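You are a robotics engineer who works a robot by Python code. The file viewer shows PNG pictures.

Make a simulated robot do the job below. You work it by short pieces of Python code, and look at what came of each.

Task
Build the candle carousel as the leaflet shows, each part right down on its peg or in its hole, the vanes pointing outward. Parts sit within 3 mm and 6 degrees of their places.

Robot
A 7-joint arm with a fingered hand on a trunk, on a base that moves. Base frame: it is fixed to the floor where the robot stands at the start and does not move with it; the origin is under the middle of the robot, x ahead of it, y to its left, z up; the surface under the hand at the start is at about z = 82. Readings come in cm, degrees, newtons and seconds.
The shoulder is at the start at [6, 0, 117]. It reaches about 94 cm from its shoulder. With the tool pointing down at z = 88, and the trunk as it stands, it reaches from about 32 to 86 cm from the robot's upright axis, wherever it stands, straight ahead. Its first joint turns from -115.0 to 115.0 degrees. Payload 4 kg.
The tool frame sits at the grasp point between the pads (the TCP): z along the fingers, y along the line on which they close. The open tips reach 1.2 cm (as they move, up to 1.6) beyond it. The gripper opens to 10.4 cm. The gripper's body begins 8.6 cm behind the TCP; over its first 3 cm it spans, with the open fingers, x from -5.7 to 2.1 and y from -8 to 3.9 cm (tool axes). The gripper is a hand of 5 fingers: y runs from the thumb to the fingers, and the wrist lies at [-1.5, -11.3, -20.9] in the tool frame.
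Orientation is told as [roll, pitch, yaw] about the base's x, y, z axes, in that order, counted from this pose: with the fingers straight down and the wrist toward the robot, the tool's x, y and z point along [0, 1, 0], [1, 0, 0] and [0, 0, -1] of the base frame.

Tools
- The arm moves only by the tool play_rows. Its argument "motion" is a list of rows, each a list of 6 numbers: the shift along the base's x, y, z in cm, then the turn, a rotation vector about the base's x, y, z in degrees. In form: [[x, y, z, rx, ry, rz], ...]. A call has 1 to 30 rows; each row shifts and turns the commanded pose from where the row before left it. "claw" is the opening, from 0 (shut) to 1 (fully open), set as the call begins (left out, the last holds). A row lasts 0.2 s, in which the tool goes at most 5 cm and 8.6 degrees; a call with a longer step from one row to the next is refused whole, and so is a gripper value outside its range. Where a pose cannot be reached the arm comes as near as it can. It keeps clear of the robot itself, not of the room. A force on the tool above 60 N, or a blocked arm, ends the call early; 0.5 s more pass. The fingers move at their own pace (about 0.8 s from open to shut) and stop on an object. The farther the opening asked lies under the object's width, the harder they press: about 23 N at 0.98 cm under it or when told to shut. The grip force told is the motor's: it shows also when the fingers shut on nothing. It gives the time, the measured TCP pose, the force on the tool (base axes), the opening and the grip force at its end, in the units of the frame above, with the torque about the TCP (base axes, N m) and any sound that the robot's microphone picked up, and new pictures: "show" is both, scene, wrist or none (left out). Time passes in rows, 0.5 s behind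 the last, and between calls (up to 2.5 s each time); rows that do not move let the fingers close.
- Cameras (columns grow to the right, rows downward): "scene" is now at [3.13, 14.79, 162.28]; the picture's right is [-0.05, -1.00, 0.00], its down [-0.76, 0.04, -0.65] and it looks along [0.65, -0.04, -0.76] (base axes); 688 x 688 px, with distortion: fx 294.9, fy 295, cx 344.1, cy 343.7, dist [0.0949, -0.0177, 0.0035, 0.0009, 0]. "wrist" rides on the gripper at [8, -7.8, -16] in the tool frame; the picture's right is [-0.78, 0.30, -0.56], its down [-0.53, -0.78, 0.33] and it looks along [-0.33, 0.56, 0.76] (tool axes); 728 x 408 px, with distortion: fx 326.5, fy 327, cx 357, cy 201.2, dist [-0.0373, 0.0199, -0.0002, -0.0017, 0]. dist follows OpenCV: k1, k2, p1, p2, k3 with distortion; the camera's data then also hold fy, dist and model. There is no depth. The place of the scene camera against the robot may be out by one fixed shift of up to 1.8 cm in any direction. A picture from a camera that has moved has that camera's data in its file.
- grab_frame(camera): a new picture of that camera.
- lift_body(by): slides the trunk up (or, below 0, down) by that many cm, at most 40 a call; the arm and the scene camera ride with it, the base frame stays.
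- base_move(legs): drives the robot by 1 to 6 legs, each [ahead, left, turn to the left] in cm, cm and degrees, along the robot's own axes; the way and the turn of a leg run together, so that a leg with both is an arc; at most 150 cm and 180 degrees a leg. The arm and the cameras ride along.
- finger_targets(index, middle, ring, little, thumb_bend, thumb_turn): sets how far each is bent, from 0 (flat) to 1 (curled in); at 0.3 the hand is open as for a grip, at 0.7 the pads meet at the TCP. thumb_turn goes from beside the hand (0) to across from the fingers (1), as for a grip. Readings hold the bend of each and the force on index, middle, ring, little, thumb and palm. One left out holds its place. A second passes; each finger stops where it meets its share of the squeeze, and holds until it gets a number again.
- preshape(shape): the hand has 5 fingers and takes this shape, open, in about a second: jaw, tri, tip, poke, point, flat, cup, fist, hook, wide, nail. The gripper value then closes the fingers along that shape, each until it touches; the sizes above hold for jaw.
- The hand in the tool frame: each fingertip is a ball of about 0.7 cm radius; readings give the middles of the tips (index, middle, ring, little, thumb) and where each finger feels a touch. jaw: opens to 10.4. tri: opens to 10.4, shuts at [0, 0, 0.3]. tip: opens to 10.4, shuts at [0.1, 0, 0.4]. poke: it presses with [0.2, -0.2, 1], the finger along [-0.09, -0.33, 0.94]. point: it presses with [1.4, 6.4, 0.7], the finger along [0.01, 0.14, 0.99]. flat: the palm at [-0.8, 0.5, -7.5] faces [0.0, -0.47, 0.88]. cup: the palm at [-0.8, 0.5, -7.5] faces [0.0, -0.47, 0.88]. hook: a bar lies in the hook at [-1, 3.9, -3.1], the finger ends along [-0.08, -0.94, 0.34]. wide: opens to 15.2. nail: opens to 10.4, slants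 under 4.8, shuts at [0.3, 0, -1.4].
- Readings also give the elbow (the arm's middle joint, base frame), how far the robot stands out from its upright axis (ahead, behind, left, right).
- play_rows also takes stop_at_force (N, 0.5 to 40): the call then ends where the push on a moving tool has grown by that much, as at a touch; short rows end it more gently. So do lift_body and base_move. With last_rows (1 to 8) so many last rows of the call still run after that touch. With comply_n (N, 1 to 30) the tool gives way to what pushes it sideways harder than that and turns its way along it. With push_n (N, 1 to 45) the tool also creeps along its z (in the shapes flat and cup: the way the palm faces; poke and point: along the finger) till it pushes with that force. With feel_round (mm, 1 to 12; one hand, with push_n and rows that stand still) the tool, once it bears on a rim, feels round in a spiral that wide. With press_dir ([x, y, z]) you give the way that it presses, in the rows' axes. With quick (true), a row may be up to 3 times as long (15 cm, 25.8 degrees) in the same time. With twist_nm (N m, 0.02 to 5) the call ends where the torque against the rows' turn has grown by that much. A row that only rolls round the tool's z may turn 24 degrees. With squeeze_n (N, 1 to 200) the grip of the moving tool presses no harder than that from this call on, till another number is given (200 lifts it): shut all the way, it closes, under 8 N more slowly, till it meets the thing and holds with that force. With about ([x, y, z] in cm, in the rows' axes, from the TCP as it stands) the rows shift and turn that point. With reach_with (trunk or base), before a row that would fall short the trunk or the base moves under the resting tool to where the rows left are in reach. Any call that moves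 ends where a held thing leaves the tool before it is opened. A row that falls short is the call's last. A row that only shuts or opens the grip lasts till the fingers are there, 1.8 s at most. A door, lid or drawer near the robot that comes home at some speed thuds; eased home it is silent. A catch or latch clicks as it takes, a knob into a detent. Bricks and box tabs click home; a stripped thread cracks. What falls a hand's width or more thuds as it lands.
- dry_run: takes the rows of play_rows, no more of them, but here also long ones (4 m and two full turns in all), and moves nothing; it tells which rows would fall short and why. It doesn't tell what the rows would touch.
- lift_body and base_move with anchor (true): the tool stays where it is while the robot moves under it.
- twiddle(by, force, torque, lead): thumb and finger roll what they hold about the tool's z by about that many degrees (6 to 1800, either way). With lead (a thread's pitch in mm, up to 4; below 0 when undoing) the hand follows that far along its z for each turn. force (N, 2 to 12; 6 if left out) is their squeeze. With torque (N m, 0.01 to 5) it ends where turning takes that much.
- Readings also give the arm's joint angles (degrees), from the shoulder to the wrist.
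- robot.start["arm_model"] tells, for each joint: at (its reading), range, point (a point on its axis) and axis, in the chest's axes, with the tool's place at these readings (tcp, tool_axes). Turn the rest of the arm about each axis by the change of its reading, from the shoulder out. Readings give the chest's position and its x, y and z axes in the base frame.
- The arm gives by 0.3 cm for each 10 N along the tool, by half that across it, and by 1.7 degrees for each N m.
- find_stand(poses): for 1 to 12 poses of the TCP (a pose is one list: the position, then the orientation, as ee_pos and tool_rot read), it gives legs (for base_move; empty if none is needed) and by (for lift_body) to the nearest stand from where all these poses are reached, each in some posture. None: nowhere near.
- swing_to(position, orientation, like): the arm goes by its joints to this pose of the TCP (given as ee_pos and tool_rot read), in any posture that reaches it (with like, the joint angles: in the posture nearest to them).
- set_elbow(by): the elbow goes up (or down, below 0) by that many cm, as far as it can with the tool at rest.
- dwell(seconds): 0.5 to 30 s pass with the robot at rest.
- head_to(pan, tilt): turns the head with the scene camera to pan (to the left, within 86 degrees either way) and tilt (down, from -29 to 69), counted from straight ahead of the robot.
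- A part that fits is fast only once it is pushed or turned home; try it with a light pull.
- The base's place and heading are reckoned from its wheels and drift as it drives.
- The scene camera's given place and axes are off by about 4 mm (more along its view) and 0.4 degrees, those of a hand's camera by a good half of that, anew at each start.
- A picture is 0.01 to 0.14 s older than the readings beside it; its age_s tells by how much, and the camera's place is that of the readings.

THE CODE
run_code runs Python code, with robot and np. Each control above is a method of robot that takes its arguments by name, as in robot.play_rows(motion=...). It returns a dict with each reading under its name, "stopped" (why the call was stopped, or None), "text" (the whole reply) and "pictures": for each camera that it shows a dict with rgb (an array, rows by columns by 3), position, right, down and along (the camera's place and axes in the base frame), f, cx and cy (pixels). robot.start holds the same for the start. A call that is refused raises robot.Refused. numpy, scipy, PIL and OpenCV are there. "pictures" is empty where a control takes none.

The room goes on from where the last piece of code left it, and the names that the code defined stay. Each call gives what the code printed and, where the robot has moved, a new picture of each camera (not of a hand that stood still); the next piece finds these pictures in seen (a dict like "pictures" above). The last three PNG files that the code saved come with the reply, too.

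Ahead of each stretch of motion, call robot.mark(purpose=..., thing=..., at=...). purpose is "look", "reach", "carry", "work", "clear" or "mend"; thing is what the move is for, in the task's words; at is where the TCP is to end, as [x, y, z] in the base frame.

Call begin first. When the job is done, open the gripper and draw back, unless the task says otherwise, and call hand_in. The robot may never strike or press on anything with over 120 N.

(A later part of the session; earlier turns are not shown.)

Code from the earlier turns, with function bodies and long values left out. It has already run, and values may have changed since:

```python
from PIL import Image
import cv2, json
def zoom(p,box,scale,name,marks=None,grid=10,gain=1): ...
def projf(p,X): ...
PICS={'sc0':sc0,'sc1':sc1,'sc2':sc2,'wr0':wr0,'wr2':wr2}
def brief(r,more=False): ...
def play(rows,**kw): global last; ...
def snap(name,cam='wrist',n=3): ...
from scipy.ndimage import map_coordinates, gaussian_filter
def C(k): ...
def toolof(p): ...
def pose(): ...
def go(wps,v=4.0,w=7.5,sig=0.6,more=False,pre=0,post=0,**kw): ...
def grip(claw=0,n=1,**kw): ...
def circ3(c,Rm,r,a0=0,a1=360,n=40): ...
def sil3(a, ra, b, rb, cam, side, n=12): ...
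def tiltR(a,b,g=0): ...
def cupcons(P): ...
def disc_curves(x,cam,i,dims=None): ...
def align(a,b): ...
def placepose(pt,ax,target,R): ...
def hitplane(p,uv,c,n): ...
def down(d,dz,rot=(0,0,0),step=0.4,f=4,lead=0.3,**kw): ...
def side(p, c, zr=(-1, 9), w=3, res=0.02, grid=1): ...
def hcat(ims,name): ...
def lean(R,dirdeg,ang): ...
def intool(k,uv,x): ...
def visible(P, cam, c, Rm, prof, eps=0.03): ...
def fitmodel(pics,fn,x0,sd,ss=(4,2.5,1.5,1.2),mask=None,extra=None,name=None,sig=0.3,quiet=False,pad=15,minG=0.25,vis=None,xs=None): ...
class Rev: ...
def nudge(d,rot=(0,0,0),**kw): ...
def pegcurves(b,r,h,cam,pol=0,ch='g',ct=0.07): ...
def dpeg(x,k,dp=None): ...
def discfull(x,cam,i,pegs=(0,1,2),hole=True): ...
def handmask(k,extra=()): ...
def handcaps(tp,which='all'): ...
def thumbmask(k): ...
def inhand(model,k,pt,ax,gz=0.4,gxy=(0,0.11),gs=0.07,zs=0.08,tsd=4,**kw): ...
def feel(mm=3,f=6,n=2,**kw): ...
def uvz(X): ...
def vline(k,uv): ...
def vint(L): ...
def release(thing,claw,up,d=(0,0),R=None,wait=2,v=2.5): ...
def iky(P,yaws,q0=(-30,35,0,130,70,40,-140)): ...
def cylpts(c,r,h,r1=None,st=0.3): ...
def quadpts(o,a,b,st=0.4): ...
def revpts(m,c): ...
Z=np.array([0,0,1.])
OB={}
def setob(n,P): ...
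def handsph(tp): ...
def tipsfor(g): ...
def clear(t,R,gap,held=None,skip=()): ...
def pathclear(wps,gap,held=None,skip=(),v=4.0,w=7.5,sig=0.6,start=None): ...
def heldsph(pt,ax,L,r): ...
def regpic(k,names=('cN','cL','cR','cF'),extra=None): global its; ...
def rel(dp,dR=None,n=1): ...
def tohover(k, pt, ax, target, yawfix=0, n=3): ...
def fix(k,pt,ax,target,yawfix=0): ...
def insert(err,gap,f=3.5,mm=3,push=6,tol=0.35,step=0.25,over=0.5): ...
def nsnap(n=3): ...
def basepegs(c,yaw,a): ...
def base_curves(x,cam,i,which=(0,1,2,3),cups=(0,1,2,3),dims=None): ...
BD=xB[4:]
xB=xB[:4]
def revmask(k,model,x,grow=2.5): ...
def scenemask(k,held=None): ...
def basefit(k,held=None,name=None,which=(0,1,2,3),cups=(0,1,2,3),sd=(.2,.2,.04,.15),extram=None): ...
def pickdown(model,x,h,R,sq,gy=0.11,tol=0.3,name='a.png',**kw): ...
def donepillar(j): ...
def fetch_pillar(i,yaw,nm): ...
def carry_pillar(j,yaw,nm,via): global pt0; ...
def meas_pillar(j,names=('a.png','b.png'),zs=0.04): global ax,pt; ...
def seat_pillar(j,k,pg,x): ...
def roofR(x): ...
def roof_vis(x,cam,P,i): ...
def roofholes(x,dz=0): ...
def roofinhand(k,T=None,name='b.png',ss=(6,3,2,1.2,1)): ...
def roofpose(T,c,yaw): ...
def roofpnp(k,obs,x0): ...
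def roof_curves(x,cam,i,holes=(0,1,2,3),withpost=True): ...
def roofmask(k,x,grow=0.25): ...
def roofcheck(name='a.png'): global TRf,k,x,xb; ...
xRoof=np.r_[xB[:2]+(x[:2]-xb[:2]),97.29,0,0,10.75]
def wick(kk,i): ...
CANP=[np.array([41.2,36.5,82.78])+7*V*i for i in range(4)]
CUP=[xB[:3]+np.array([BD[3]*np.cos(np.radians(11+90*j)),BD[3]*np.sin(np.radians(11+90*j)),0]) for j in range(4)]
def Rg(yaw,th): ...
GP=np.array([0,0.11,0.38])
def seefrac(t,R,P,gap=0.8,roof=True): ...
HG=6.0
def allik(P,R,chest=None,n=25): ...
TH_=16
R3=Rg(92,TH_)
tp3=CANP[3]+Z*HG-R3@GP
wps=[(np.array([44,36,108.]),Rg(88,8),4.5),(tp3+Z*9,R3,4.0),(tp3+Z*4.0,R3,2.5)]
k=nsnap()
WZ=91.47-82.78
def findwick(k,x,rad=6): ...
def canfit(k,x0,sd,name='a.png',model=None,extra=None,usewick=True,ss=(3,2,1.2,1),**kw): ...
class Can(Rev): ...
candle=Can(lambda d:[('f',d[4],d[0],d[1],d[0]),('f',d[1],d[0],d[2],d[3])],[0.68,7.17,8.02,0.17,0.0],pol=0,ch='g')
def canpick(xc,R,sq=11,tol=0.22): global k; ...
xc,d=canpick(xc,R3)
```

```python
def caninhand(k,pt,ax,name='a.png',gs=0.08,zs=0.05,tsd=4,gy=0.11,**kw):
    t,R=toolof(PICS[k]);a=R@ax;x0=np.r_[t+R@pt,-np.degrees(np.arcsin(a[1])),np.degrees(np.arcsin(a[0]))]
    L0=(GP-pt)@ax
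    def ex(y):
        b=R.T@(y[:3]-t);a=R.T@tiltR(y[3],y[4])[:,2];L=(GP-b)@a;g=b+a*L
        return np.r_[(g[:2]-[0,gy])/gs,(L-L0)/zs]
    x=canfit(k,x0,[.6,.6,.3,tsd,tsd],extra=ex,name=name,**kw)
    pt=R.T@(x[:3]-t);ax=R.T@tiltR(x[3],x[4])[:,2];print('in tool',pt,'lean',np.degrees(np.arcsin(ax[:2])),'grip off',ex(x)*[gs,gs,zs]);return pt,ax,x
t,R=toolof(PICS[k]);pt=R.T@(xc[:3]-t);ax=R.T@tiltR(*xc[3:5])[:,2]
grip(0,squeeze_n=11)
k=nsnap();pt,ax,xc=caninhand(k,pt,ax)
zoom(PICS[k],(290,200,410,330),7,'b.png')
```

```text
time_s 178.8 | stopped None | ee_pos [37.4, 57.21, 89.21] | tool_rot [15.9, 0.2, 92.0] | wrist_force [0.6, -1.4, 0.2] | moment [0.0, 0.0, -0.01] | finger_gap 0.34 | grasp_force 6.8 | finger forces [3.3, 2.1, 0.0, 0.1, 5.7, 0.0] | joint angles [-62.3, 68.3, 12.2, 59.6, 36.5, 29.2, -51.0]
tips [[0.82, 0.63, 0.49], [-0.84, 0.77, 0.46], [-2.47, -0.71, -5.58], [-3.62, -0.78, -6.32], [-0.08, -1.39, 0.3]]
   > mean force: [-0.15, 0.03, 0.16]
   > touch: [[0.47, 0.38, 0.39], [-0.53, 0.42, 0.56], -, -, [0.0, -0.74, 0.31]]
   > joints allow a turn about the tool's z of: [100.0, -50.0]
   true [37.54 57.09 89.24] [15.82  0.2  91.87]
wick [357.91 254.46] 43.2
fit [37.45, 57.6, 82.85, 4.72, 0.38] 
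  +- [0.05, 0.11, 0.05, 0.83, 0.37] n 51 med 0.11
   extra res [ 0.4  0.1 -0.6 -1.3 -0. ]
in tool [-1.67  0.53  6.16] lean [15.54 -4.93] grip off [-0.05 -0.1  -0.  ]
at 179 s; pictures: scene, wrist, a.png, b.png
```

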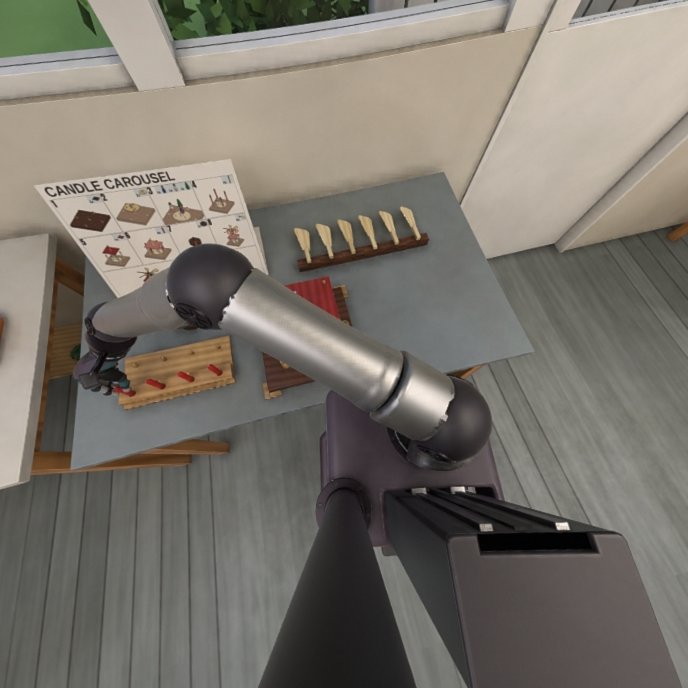

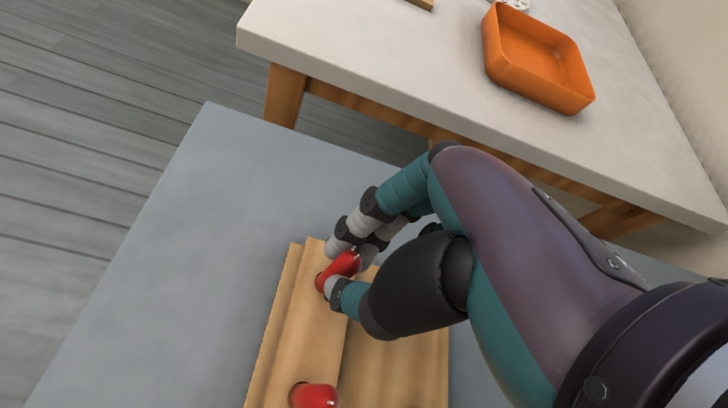

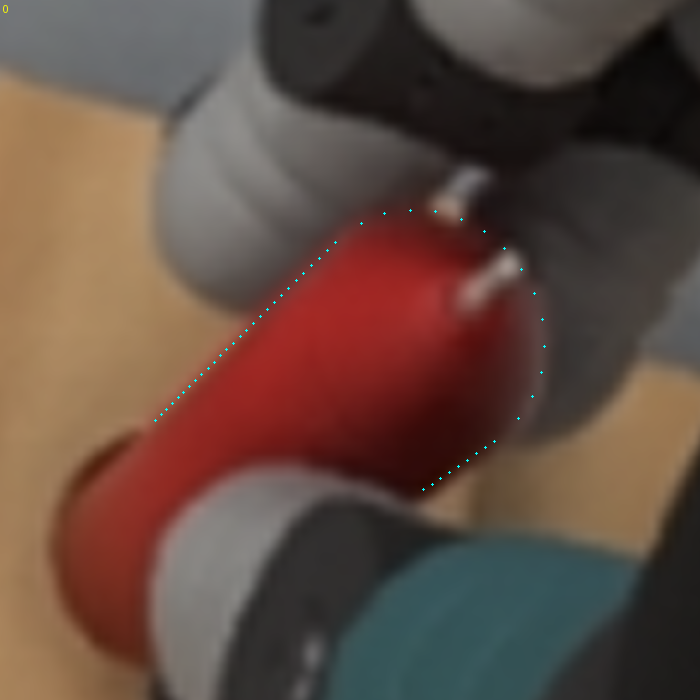

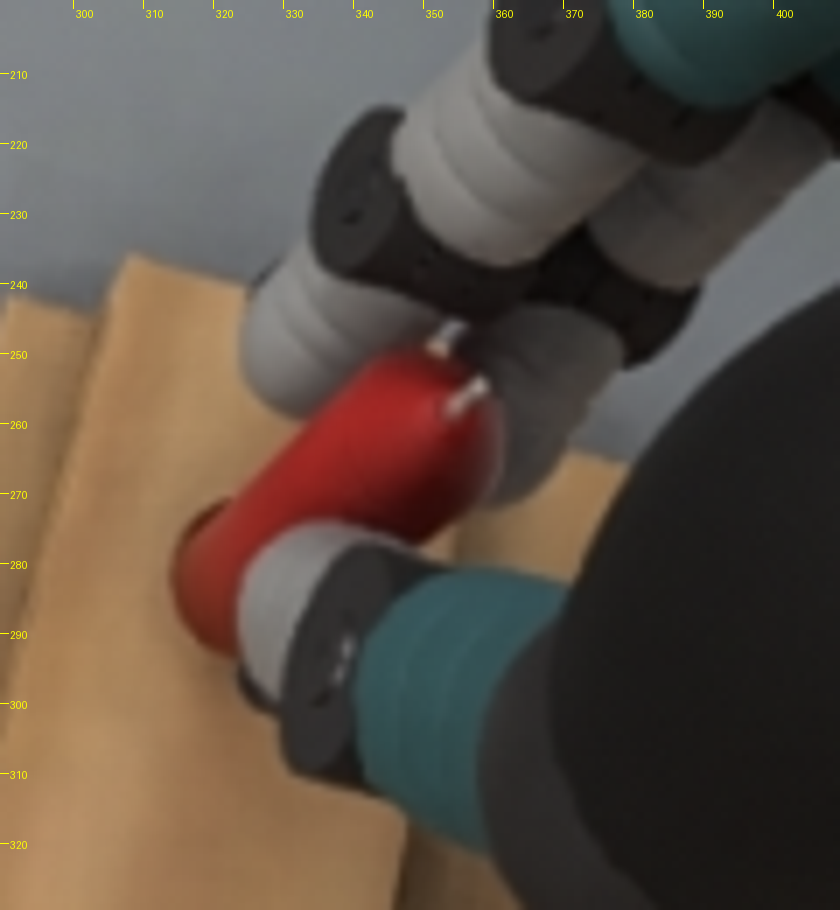

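```python
t,R=pose()
RR=Rg(14,TH_);tR=CUP[3]+Z*HG-RR@GP
robot.mark(purpose="carry",thing="candle",at=tR.round(1).tolist())
r=go([(t+Z*2.5,R,1.2),(t+Z*6,R,2.5)],sig=0.4,more=True)
k=nsnap();
pt,ax,xc=caninhand(k,pt,ax,gy=-0.08)
zoom(PICS[k],(290,220,390,320),8,'b.png',marks=projf(C(k),circ3(xc[:3],tiltR(*xc[3:5]),0.68,n=20)[0]))
```

```text
time_s 180.4 | stopped None | ee_pos [37.4, 57.3, 95.32] | tool_rot [15.9, 0.2, 92.0] | wrist_force [0.4, -0.2, -0.9] | moment [0.05, 0.01, 0.0] | finger_gap 0.19 | grasp_force 10.8 | finger forces [7.4, 5.4, 0.1, 0.1, 10.6, 0.0] | joint angles [-63.3, 61.7, 10.3, 61.1, 34.7, 33.4, -45.9]
tips [[0.89, 0.61, 0.51], [-0.81, 0.65, 0.34], [-2.48, -0.36, -6.61], [-3.73, -0.5, -7.11], [-0.04, -1.32, 0.21]]
   > touch: [[0.52, 0.36, 0.34], [-0.49, 0.33, 0.75], -, -, [-0.04, -0.73, 0.33]]
   > joints allow a turn about the tool's z of: [100.0, -50.0]
   true [37.58 57.27 95.29] [15.85  0.21 91.98]
wick [360.77 251.21] 59.0
fit [37.2, 57.06, 88.9, -1.42, 2.66] 
  +- [0.05, 0.12, 0.05, 0.86, 0.39] n 46 med 0.10
   extra res [-0.2  0.4 -0.1  0.3 -0.1]
in tool [-1.38 -0.17  6.24] lean [13.14  1.11] grip off [-0.01  0.03 -0.01]
at 180 s; pictures: scene, wrist, a.png, b.png
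```

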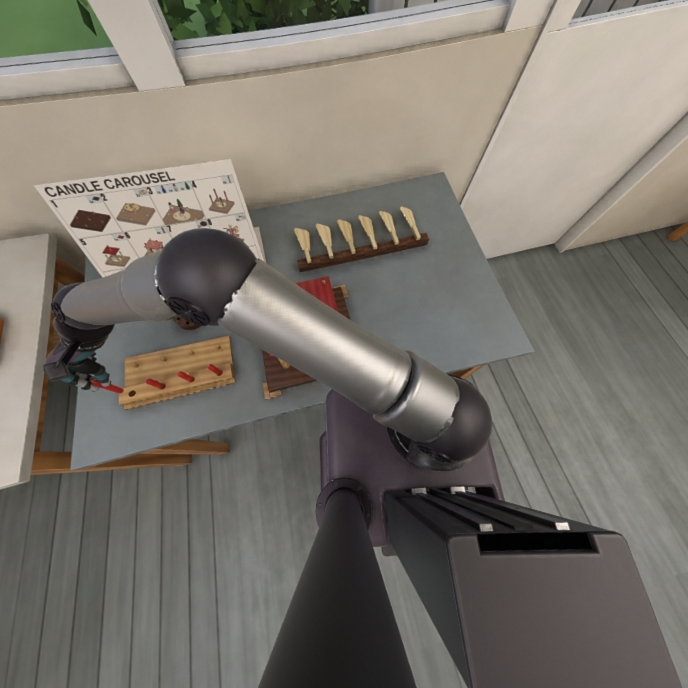

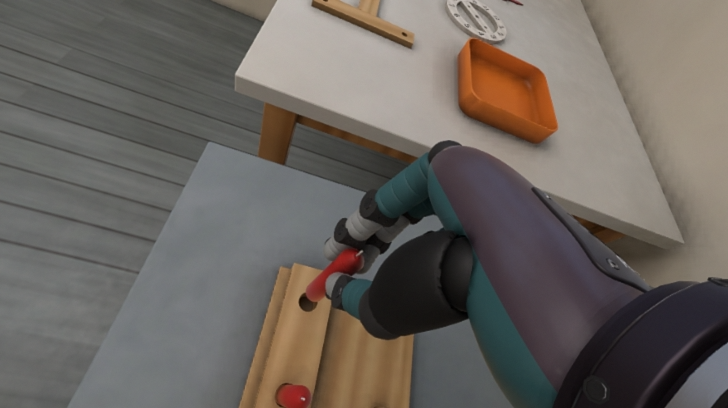

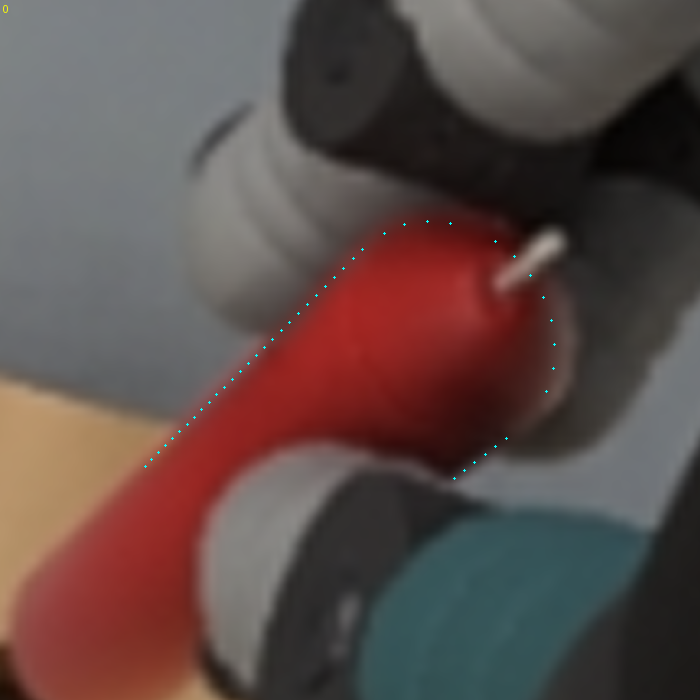

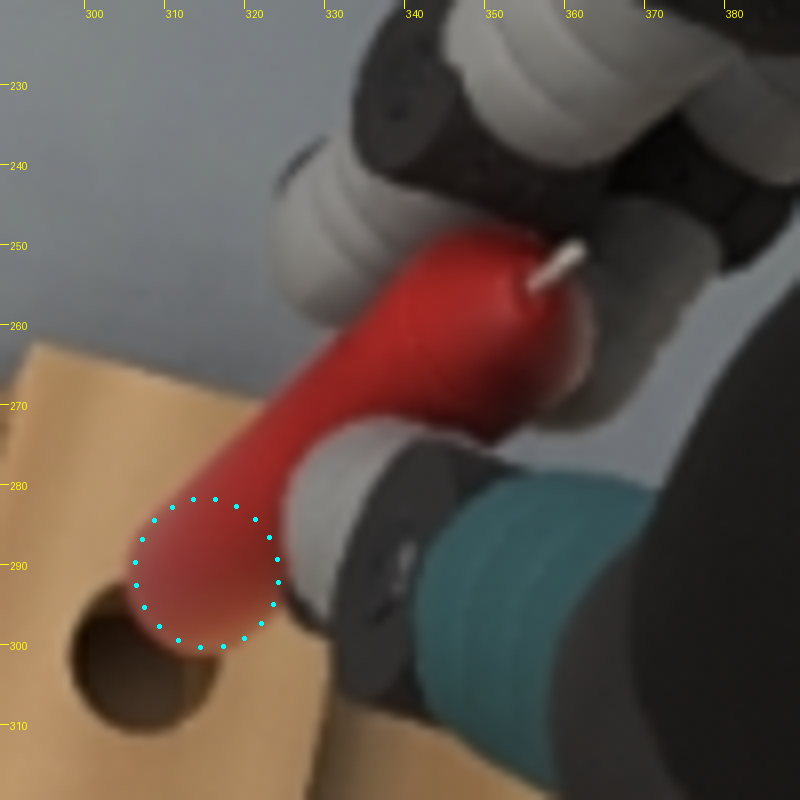

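```python
candle.lo=0.2;candle.bot=1
t,R=toolof(PICS[k])
def exg(y):
    b=R.T@(y[:3]-t);a=R.T@tiltR(y[3],y[4])[:,2];L=(GP-b)@a;g=b+a*L
    return np.r_[(g[:2]-[0,-0.06])/0.08,(L-6.0)/0.08]
x=canfit(k,xc,[.6,.6,.3,4,4],extra=exg,dsd=[.03,.1,.01,.01,.2],name='a.png');print(candle.d)
pt,ax,xc=caninhand(k,pt,ax,gy=-0.06,name=None)
snap('s_c3','scene',4);ps=C('s_c3');axw=tiltR(*xc[3:5])[:,2]
mk=projf(ps,np.array([xc[:3]+axw*s for s in (0,2,4,6,7.17,8.7)]+[np.r_[CANP[i][:2],z] for i in range(4) for z in (85,91.47)]))
zoom(PICS['s_c3'],(80,360,170,410),14,'b.png',marks=mk)
```

```text
wick [360.8  251.18] 58.9
fit [37.14, 56.94, 88.92, -2.25, 3.16, 0.68, 7.18, 8.02, 0.17, -0.01] 
  +- [0.03, 0.06, 0.07, 0.47, 0.24, 0.01, 0.05, 0.01, 0.01, 0.18] n 61 med 0.10
   extra res [ 0.5  0.3  0.1 -0.3  0.2]
[ 0.68  7.18  8.02  0.17 -0.01]
wick [360.8  251.18] 58.9
fit [37.14, 56.94, 88.91, -2.25, 3.16] 
  +- [0.01, 0.02, 0.05, 0.18, 0.14] n 64 med 0.10
   extra res [ 0.3  0.4  0.1 -0.3  0.1]
in tool [-1.31 -0.29  6.26] lean [12.61  1.93] grip off [ 0.   -0.02  0.01]
at 180 s; pictures: a.png, b.png
```

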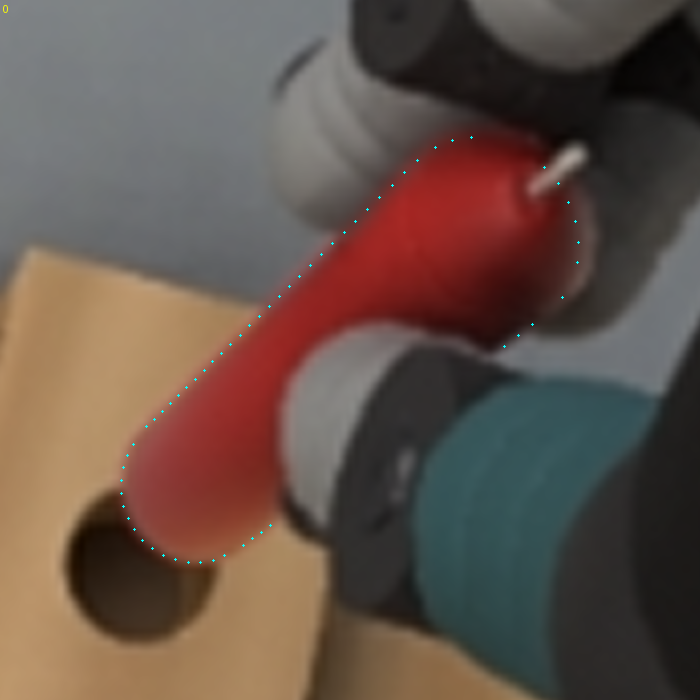

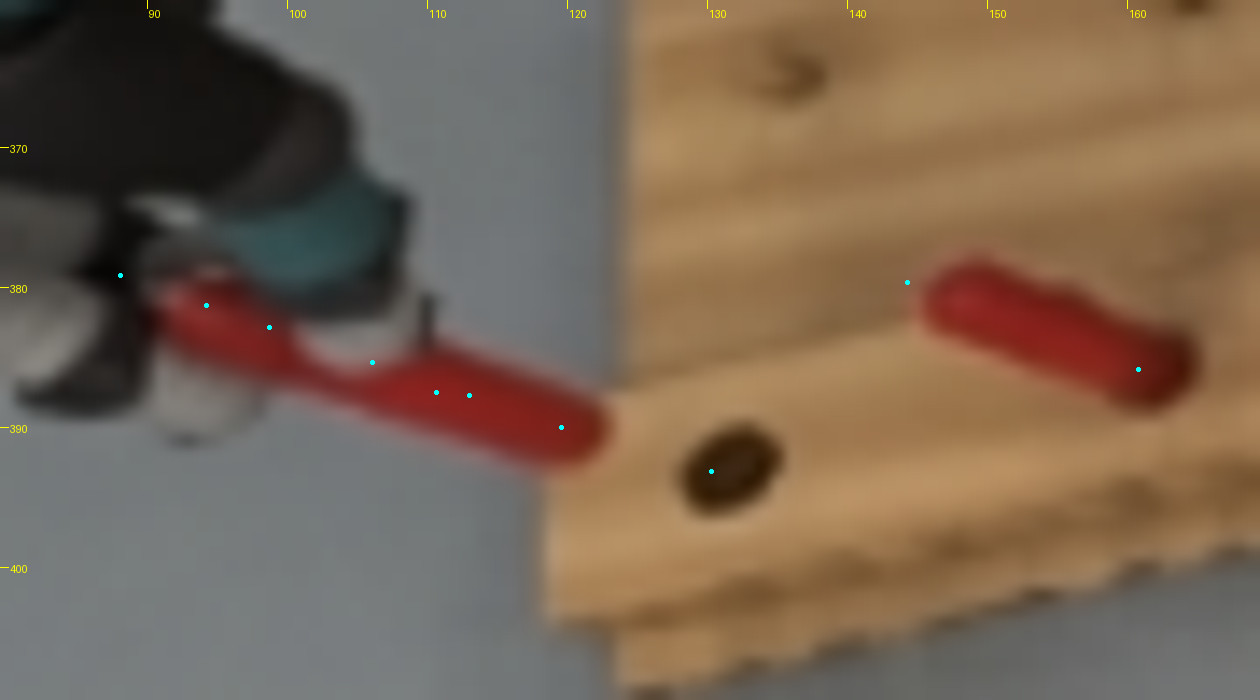

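```python
def cupopts(j,pt,ax,phis=(-3,0,3,6,9,12)):
    for phi in phis:
        tg,R=placepose(pt,ax,CUP[j],Rg(101+90*j+phi,13));cl=99
        for up in (0,1,2.2):
            c=clear(tg+Z*up,R,0.2,skip=('leaflet','blue','snow','tree'));cl=min(cl,min(c.values()))
        t=tg+Z*2.1
        ring=circ3(CUP[j]+Z*1.52,np.eye(3),1.09,n=16)[0];bot=circ3(CUP[j]+Z*2.1,np.eye(3),0.66,n=12)[0]
        print(phi,round(cl,2),min(c,key=c.get),seefrac(t,R,ring,0.2),round(seefrac(t,R,bot,0.2),2))
cupopts(3,pt,ax)
OB.pop('can3',None)
def outdir(j): return np.r_[(CUP[j]-xB[:3])[:2]/10.79,0]
tg,RR=placepose(pt,ax,CUP[3]+Z*2.2,Rg(16,13));o=outdir(3)
t,R=pose()
wps=[(t+[2,-4,6.5],R,3.5),(np.array([52,35,106.]),Rg(80,13),4.6),(np.array([61,19,107.]),Rg(58,13),4.6),(np.array([59,4,106.]),Rg(28,13),4.2),(tg+o*2.8+Z*8,RR,3.5),(tg+o*2.2+Z*0.6,RR,3.0),(tg+o*0.2,RR,1.2)]
rows=pathclear(wps,0.2,held=heldsph(pt,ax,8,0.68))
```

```text
-3 1.16 roof 0.375 0.42
0 0.98 roof 0.5 0.58
3 0.79 roof 0.625 0.83
6 0.61 roof 0.75 1.0
9 0.44 roof 1.0 1.0
12 0.28 roof 1.0 1.0
rows 25 clear {'can2': (3.85, 3), 'block': (4.02, 0), 'table': (4.75, 24), 'P0': (2.52, 11), 'roof': (0.86, 24), 'P3': (1.47, 15), 'P2': (4.4, 24), 'base': (2.2, 24)}
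every row is in reach
at 180 s; pictures: scene, wrist
```

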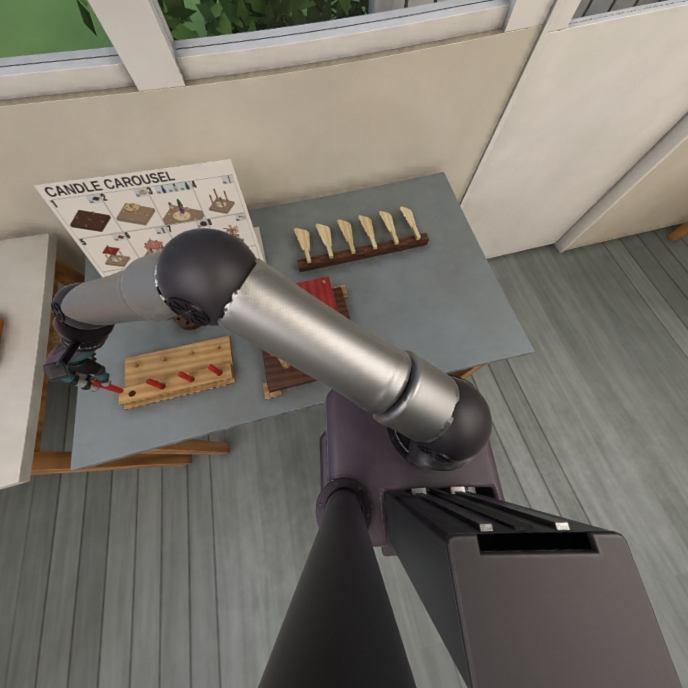

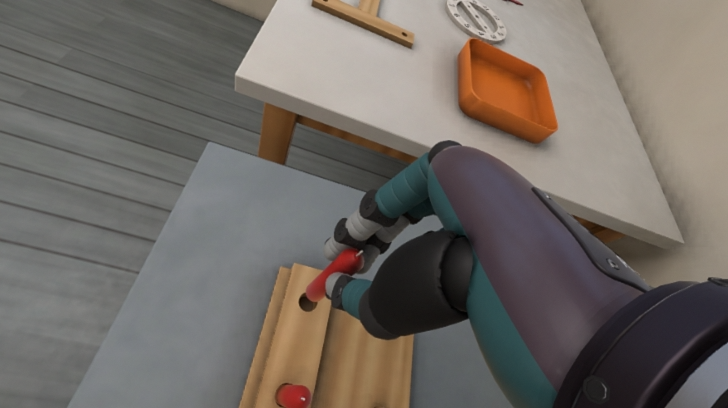

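```python
tg,RR=placepose(pt,ax,CUP[3]+Z*2.2,Rg(14.5,13))
wps=[(t+[2,-4,7],R,3.5),(np.array([52,35,108.]),Rg(80,13),4.6),(np.array([61,19,109.]),Rg(58,13),4.6),(np.array([59,3,108.]),Rg(26,13),4.2),(tg+o*3.2+Z*9,RR,3.5),(tg+o*2.4+Z*2,RR,2.8),(tg+o*1.3+Z*0.3,RR,1.3)]
rows=pathclear(wps,0.2,held=heldsph(pt,ax,8,0.68))
r=go(wps,more=True)
k=nsnap();pt,ax,xc=caninhand(k,pt,ax,gy=-0.06,name=None)
zoom(PICS[k],(230,180,430,380),5,'b.png',marks=projf(C(k),np.r_[circ3(xc[:3],tiltR(*xc[3:5]),0.68,n=20)[0],circ3(CUP[3]+Z*1.52,np.eye(3),1.09,n=20)[0]]))
```

```text
rows 25 clear {'can2': (4.14, 2), 'block': (4.04, 0), 'roof': (1.98, 24), 'P0': (4.32, 11), 'P3': (3.53, 15), 'base': (2.51, 24)}
every row is in reach

time_s 185.9 | stopped None | ee_pos [53.19, 1.39, 93.46] | tool_rot [12.5, -2.0, 14.7] | wrist_force [-0.3, 0.6, -0.5] | moment [0.02, 0.0, 0.01] | finger_gap 0.13 | grasp_force 10.7 | finger forces [10.1, 7.2, 0.1, 0.1, 10.4, 0.0] | joint angles [-19.9, 29.3, -13.0, 145.9, 148.9, 38.7, -147.9]
tips [[0.78, 0.48, 0.48], [-0.81, 0.65, 0.34], [-2.48, -0.36, -6.61], [-3.73, -0.5, -7.11], [-0.04, -1.32, 0.21]]
   > touch: [[0.52, 0.27, 0.47], [-0.58, 0.39, 0.6], -, -, [-0.05, -0.83, 0.29]]
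   > joints allow a turn about the tool's z of: [10.0, -240.0]
   true [53.18  1.37 93.35] [12.47 -2.14 14.79]
wick [362.02 255.95] 42.3
fit [52.99, 1.8, 86.92, 3.71, -0.28] 
  +- [0.02, 0.02, 0.05, 0.17, 0.2] n 57 med 0.32
   extra res [ 0.4  0.1  0.2 -2.   0.7]
in tool [-0.93 -0.32  6.37] lean [8.96 0.91] grip off [ 0.01 -0.16  0.04]
at 186 s; pictures: scene, wrist, b.png
```

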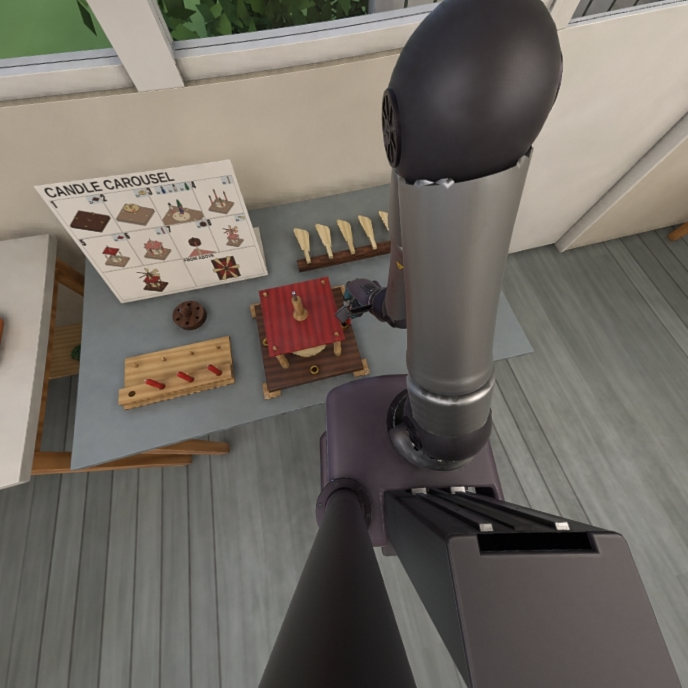

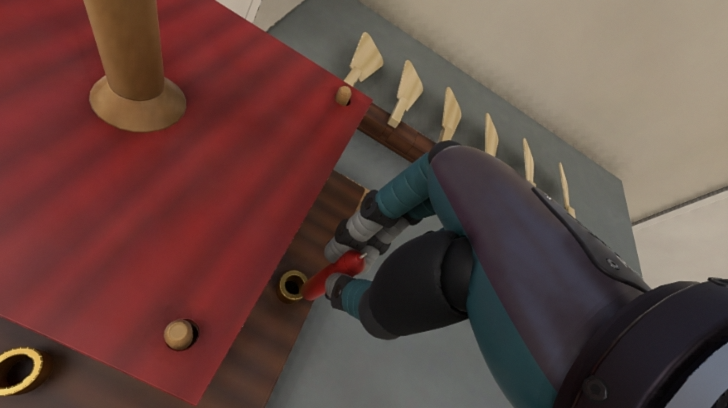

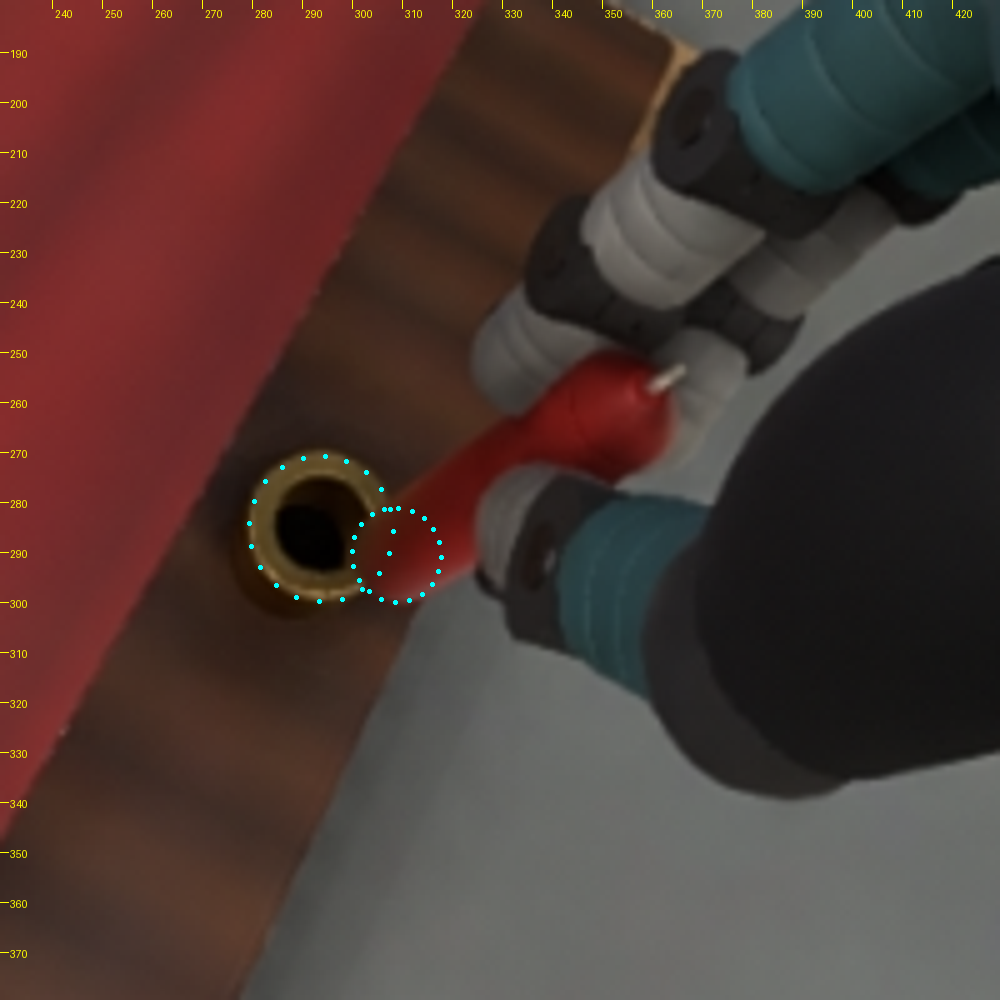

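```python
def canmask(k,x): return revmask(k,candle,x)
def cupfit(k,j,xc=None,name=None,sd=(.2,.2,.04,.01)):
    m=handmask(k)|roofmask(k,xRoof,0.1)
    if xc is not None: m=m|canmask(k,xc)
    def fn(y,cam,i):
        c=y[:3]+Z*BD[4]
        return [(circ3(c,np.eye(3),BD[5],n=32),1,'G'),(circ3(c,np.eye(3),BD[6],n=40),-1,'G')]
    y=fitmodel([C(k)],fn,CUP[j],sd[:3],mask=[m],ss=(3,2,1.2,1),name=name);print('cup off',y-CUP[j]);return y
candle.pol=-1;candle.ch='rg';candle.d[0]=0.66
pt,ax,xc=caninhand(k,pt,ax,gy=-0.17,name='a.png',mask=[thumbmask(k)|roofmask(k,xRoof,0.1)])
cu=cupfit(k,3,xc,name='b.png')
xr=fitmodel([C(k)],lambda y,c,i:roof_curves(y,c,i,holes=()),xRoof,[.3,.3,.2,.5,.5,.5],mask=[handmask(k)],vis=roof_vis,name='c.png',ss=(4,2,1.2,1));print(xr-xRoof)
cupopts(3,pt,ax)
```

```text
wick [361.98 256.  ] 42.3
fit [52.98, 1.79, 86.93, 3.54, -0.24] 
  +- [0.03, 0.02, 0.05, 0.18, 0.22] n 60 med 0.34
   extra res [ 0.2 -0.6  0.2 -0.6 -0. ]
in tool [-0.94 -0.33  6.37] lean [9.11 1.  ] grip off [ 0.02 -0.05 -0.  ]
fit [52.91, 2.92, 84.66] 
  +- [0.02, 0.01, 0.04] n 54 med 0.19
cup off [0.04 0.04 0.01]
fit [50.89, 13.44, 97.42, -0.26, 0.43, 10.91] 
  +- [0.01, 0.0, 0.01, 0.17, 0.1, 0.05] n 112 med 0.10
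[ 0.04 -0.02  0.13 -0.26  0.43  0.16]
-3 1.01 roof 0.0 0.0
0 0.82 roof 0.25 0.0
3 0.63 roof 0.375 0.33
6 0.44 roof 0.5 0.5
9 0.25 roof 0.625 0.67
12 0.06 roof 0.75 1.0
at 186 s; pictures: a.png, b.png, c.png
```

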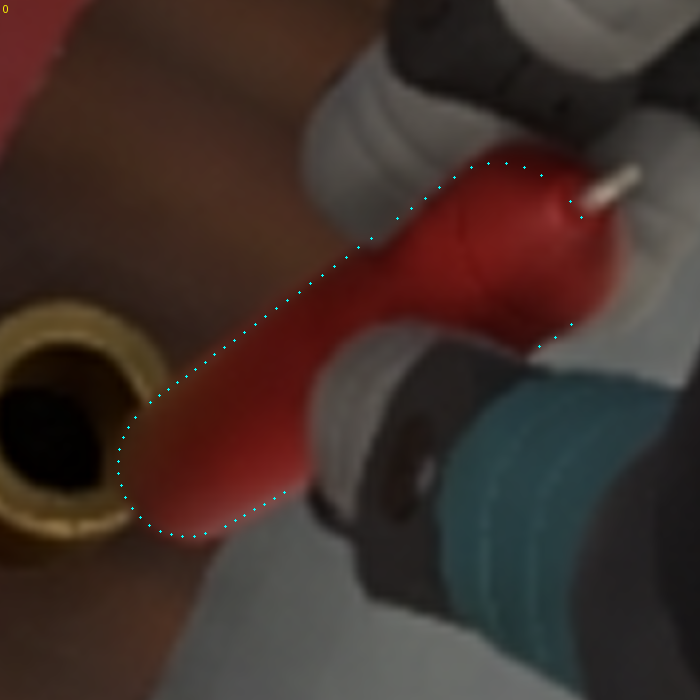

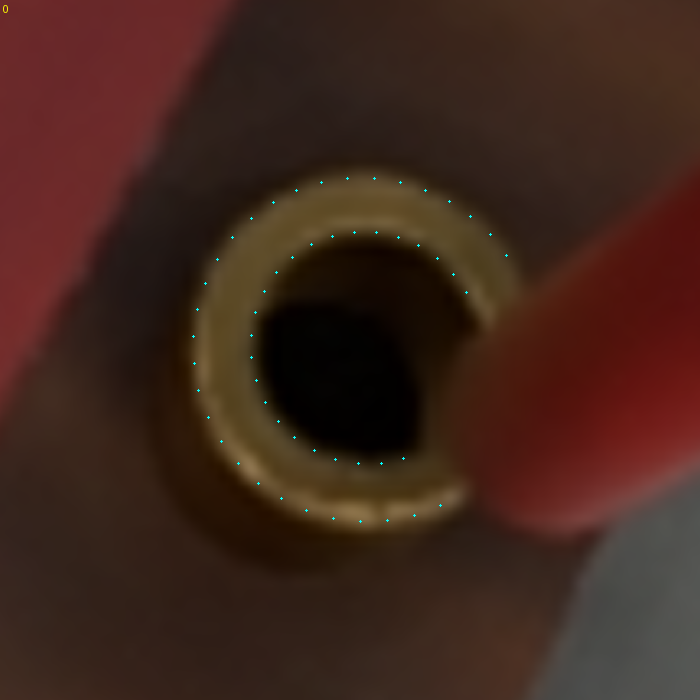

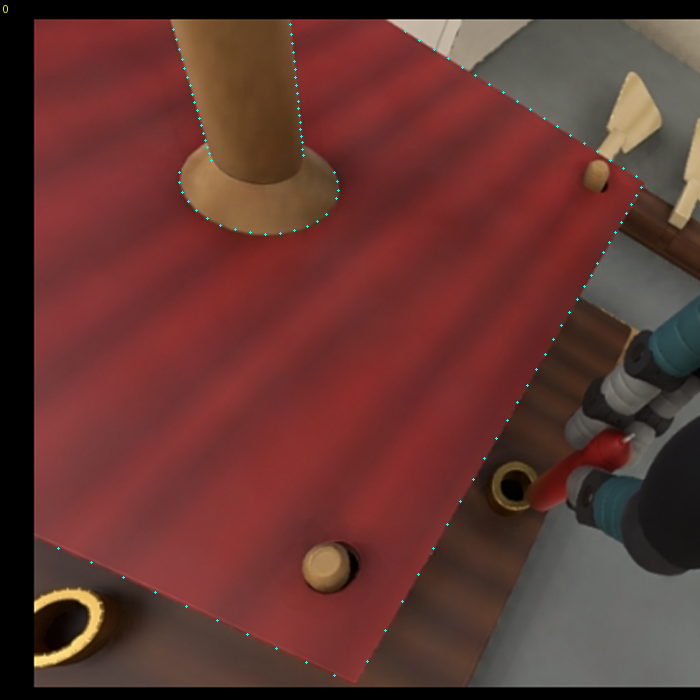

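```python
def canover(k,pt,ax,target,j,tilt=1.8,n=2):
    t,R=toolof(PICS[k]);up=Z*np.cos(np.radians(tilt))+outdir(j)*np.sin(np.radians(tilt))
    Rn=align(R@ax,up)@R;d=target-Rn@pt-t
    rows=rel(d*0.65,Rn@R.T)+rel(d*0.35) if n==2 else rel(d,Rn@R.T)
    r=play(rows);brief(r,True);t2,R2=pose();print('   asked',d,'moved',t2-t,'pt err',t2+R2@pt-target)
def canlook(j,gy=-0.2):
    global k,pt,ax,xc,cu
    k=nsnap(3);pt,ax,xc=caninhand(k,pt,ax,gy=gy,name=None,mask=[handmask_t(k)|roofmask(k,xRoof,0.1)])
    cu=cupfit(k,j,xc);e=cu[:2]-xc[:2];print('ERR',e,'gap',xc[2]-cu[2]-BD[4],'tilt',xc[3:5])
    p=C(k);u=projf(p,xc[:3])[0];axw=tiltR(*xc[3:5])
    mk=projf(p,np.r_[circ3(xc[:3],axw,0.68,n=24)[0],circ3(cu+Z*BD[4],np.eye(3),1.09,n=40)[0],circ3(xc[:3]+axw[:,2]*7.17,axw,0.68,n=16)[0]])
    b=(int(u[0]-30),int(u[1]-55),int(u[0]+70),int(u[1]+30))
    a=zoom(PICS[k],b,8,'a.png',gain=1.5);c=zoom(PICS[k],b,8,'a.png',marks=mk,gain=1.5);W=Image.new('RGB',(a.width*2,a.height));W.paste(a,(0,0));W.paste(c,(a.width,0));W.save('a.png');return e
def handmask_t(k):
    p=C(k);t,R=toolof(PICS[k]);m=thumbmask(k).astype(np.uint8);X=t+R@PICS[k]['tips'][0];uv=projf(p,X)[0]
    cv2.circle(m,(int(round(uv[0])),int(round(uv[1]))),15,1,-1);return m>0
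canover(k,pt,ax,cu+Z*(BD[4]+0.42)+outdir(3)*0.05,3)
e=canlook(3)
```

```text
time_s 186.7 | stopped None | ee_pos [52.98, 2.68, 93.24] | tool_rot [11.2, -1.0, 14.8] | wrist_force [-0.1, 0.6, -0.2] | moment [-0.02, 0.01, -0.02] | finger_gap 0.18 | grasp_force 10.1 | finger forces [9.7, 7.4, 0.0, 0.0, 10.1, 0.1] | joint angles [-27.9, 29.5, -16.1, 145.0, 152.9, 36.2, -146.4]
tips [[0.78, 0.48, 0.48], [-0.81, 0.65, 0.34], [-2.48, -0.36, -6.61], [-3.73, -0.5, -7.11], [-0.04, -1.32, 0.21]]
   > touch: [[0.48, 0.3, 0.42], [-0.57, 0.39, 0.59], -, -, [-0.1, -0.74, 0.26]]
   > joints allow a turn about the tool's z of: [340.0, -240.0]
   asked [-0.    1.28 -0.32] moved [ 0.02  1.24 -0.17] pt err [ 0.   -0.01  0.15]
wick [360.27 256.86] 26.4
fit [52.94, 2.8, 86.73, 1.26, -0.3] 
  +- [0.03, 0.02, 0.05, 0.2, 0.23] n 33 med 0.18
   extra res [-0.  -0.8  0.6 -1.   0.2]
in tool [-1.01 -0.32  6.37] lean [10.03  0.44] grip off [ 0.05 -0.08  0.01]
fit [52.91, 2.78, 84.65] 
  +- [0.02, 0.02, 0.04] n 19 med 0.10
cup off [ 0.05 -0.11  0.  ]
ERR [-0.03 -0.02] gap 0.5561633877021963 tilt [ 1.26 -0.3 ]
at 187 s; pictures: scene, wrist, a.png
```

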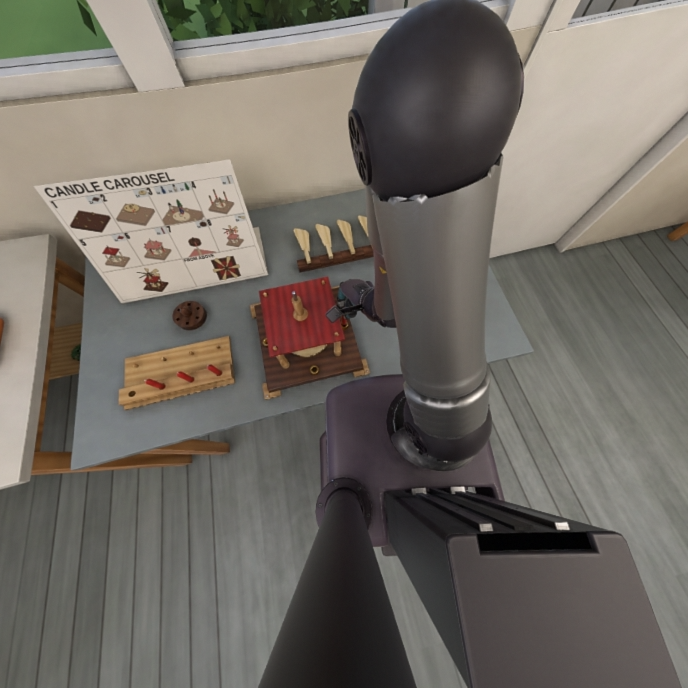

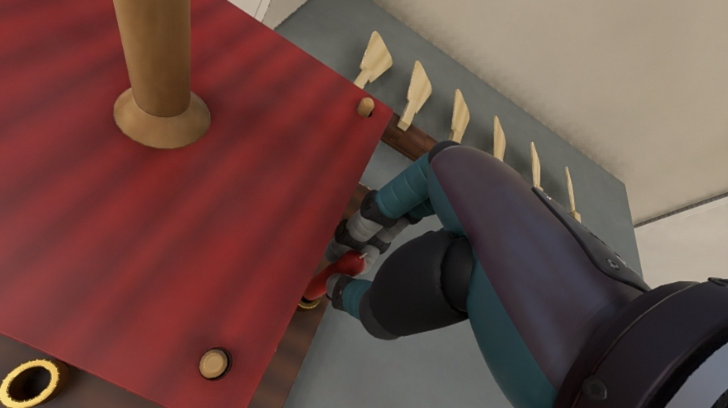

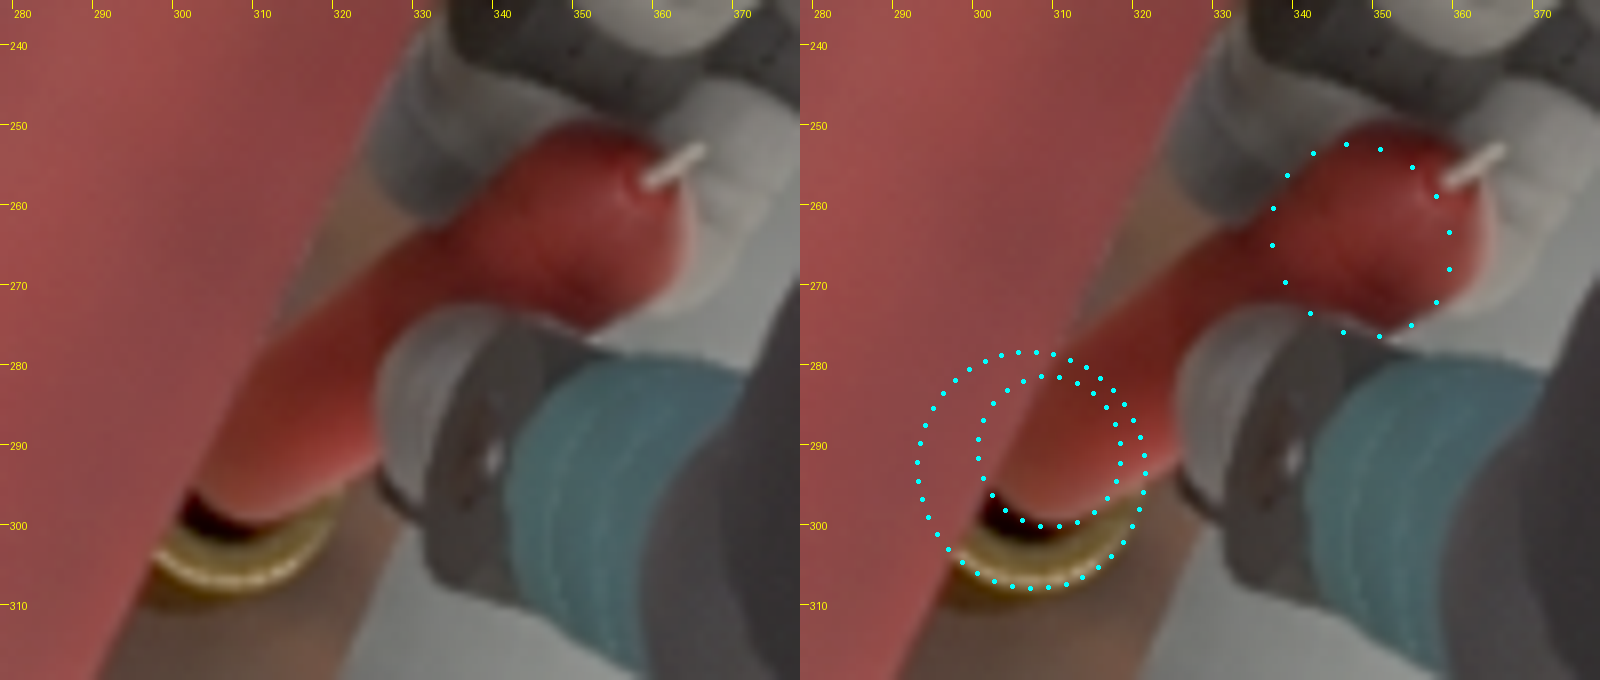

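```python
WICK={}
_fw=findwick
def findwick(k,x,rad=6):
    if k in WICK: return np.array(WICK[k],float),50
    return _fw(k,x,rad)
WICK[k]=(365.6,253.2)
pt,ax,xc=caninhand(k,pt,ax,gy=-0.17,name='b.png',zs=0.15,mask=[handmask_t(k)|roofmask(k,xRoof,0.1)],ss=(5,3,2,1.2,1))
e=cu[:2]-xc[:2];print('ERR',e,'gap',xc[2]-cu[2]-BD[4],'tilt',xc[3:5])
t,R=toolof(PICS[k]);print(clear(t,R,0.2))
p=C(k);axw=tiltR(*xc[3:5])
mk=projf(p,np.r_[circ3(xc[:3],axw,0.68,n=24)[0],circ3(cu+Z*BD[4],np.eye(3),1.09,n=40)[0],circ3(xc[:3]+axw[:,2]*7.17,axw,0.68,n=16)[0],[xc[:3]+axw[:,2]*8.02,xc[:3]+axw[:,2]*WZ]])
zoom(PICS[k],(280,235,380,320),10,'a.png',marks=mk,gain=1.5)
```

```text
wick [365.6 253.2] 50
fit [52.87, 2.83, 86.91, 2.14, 1.88] 
  +- [0.04, 0.02, 0.09, 0.21, 0.27] n 40 med 0.26
   extra res [ 0.3  0.1 -0.6  0.3 -1.1]
in tool [-0.93 -0.38  6.2 ] lean [8.61 2.33] grip off [-0.05  0.03 -0.17]
ERR [ 0.05 -0.05] gap 0.7377833993114082 tilt [2.14 1.88]
{'leaflet': np.float64(inf), 'blue': np.float64(5.5145701717695825), 'boss': np.float64(9.352716144147296), 'can0': np.float64(inf), 'can1': np.float64(inf), 'can2': np.float64(inf), 'block': np.float64(inf), 'snow': np.float64(inf), 'tree': np.float64(8.951285450312307), 'P2': np.float64(4.440046939810458), 'P3': np.float64(2.7780155549954753), 'hub': np.float64(inf), 'P0': np.float64(inf), 'P1': np.float64(inf), 'roof': np.float64(0.9570581974456526), 'post': np.float64(8.254135839712031), 'base': np.float64(7.297818939025803), 'table': np.float64(9.867451421023889)}
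at 187 s; pictures: b.png, a.png
```

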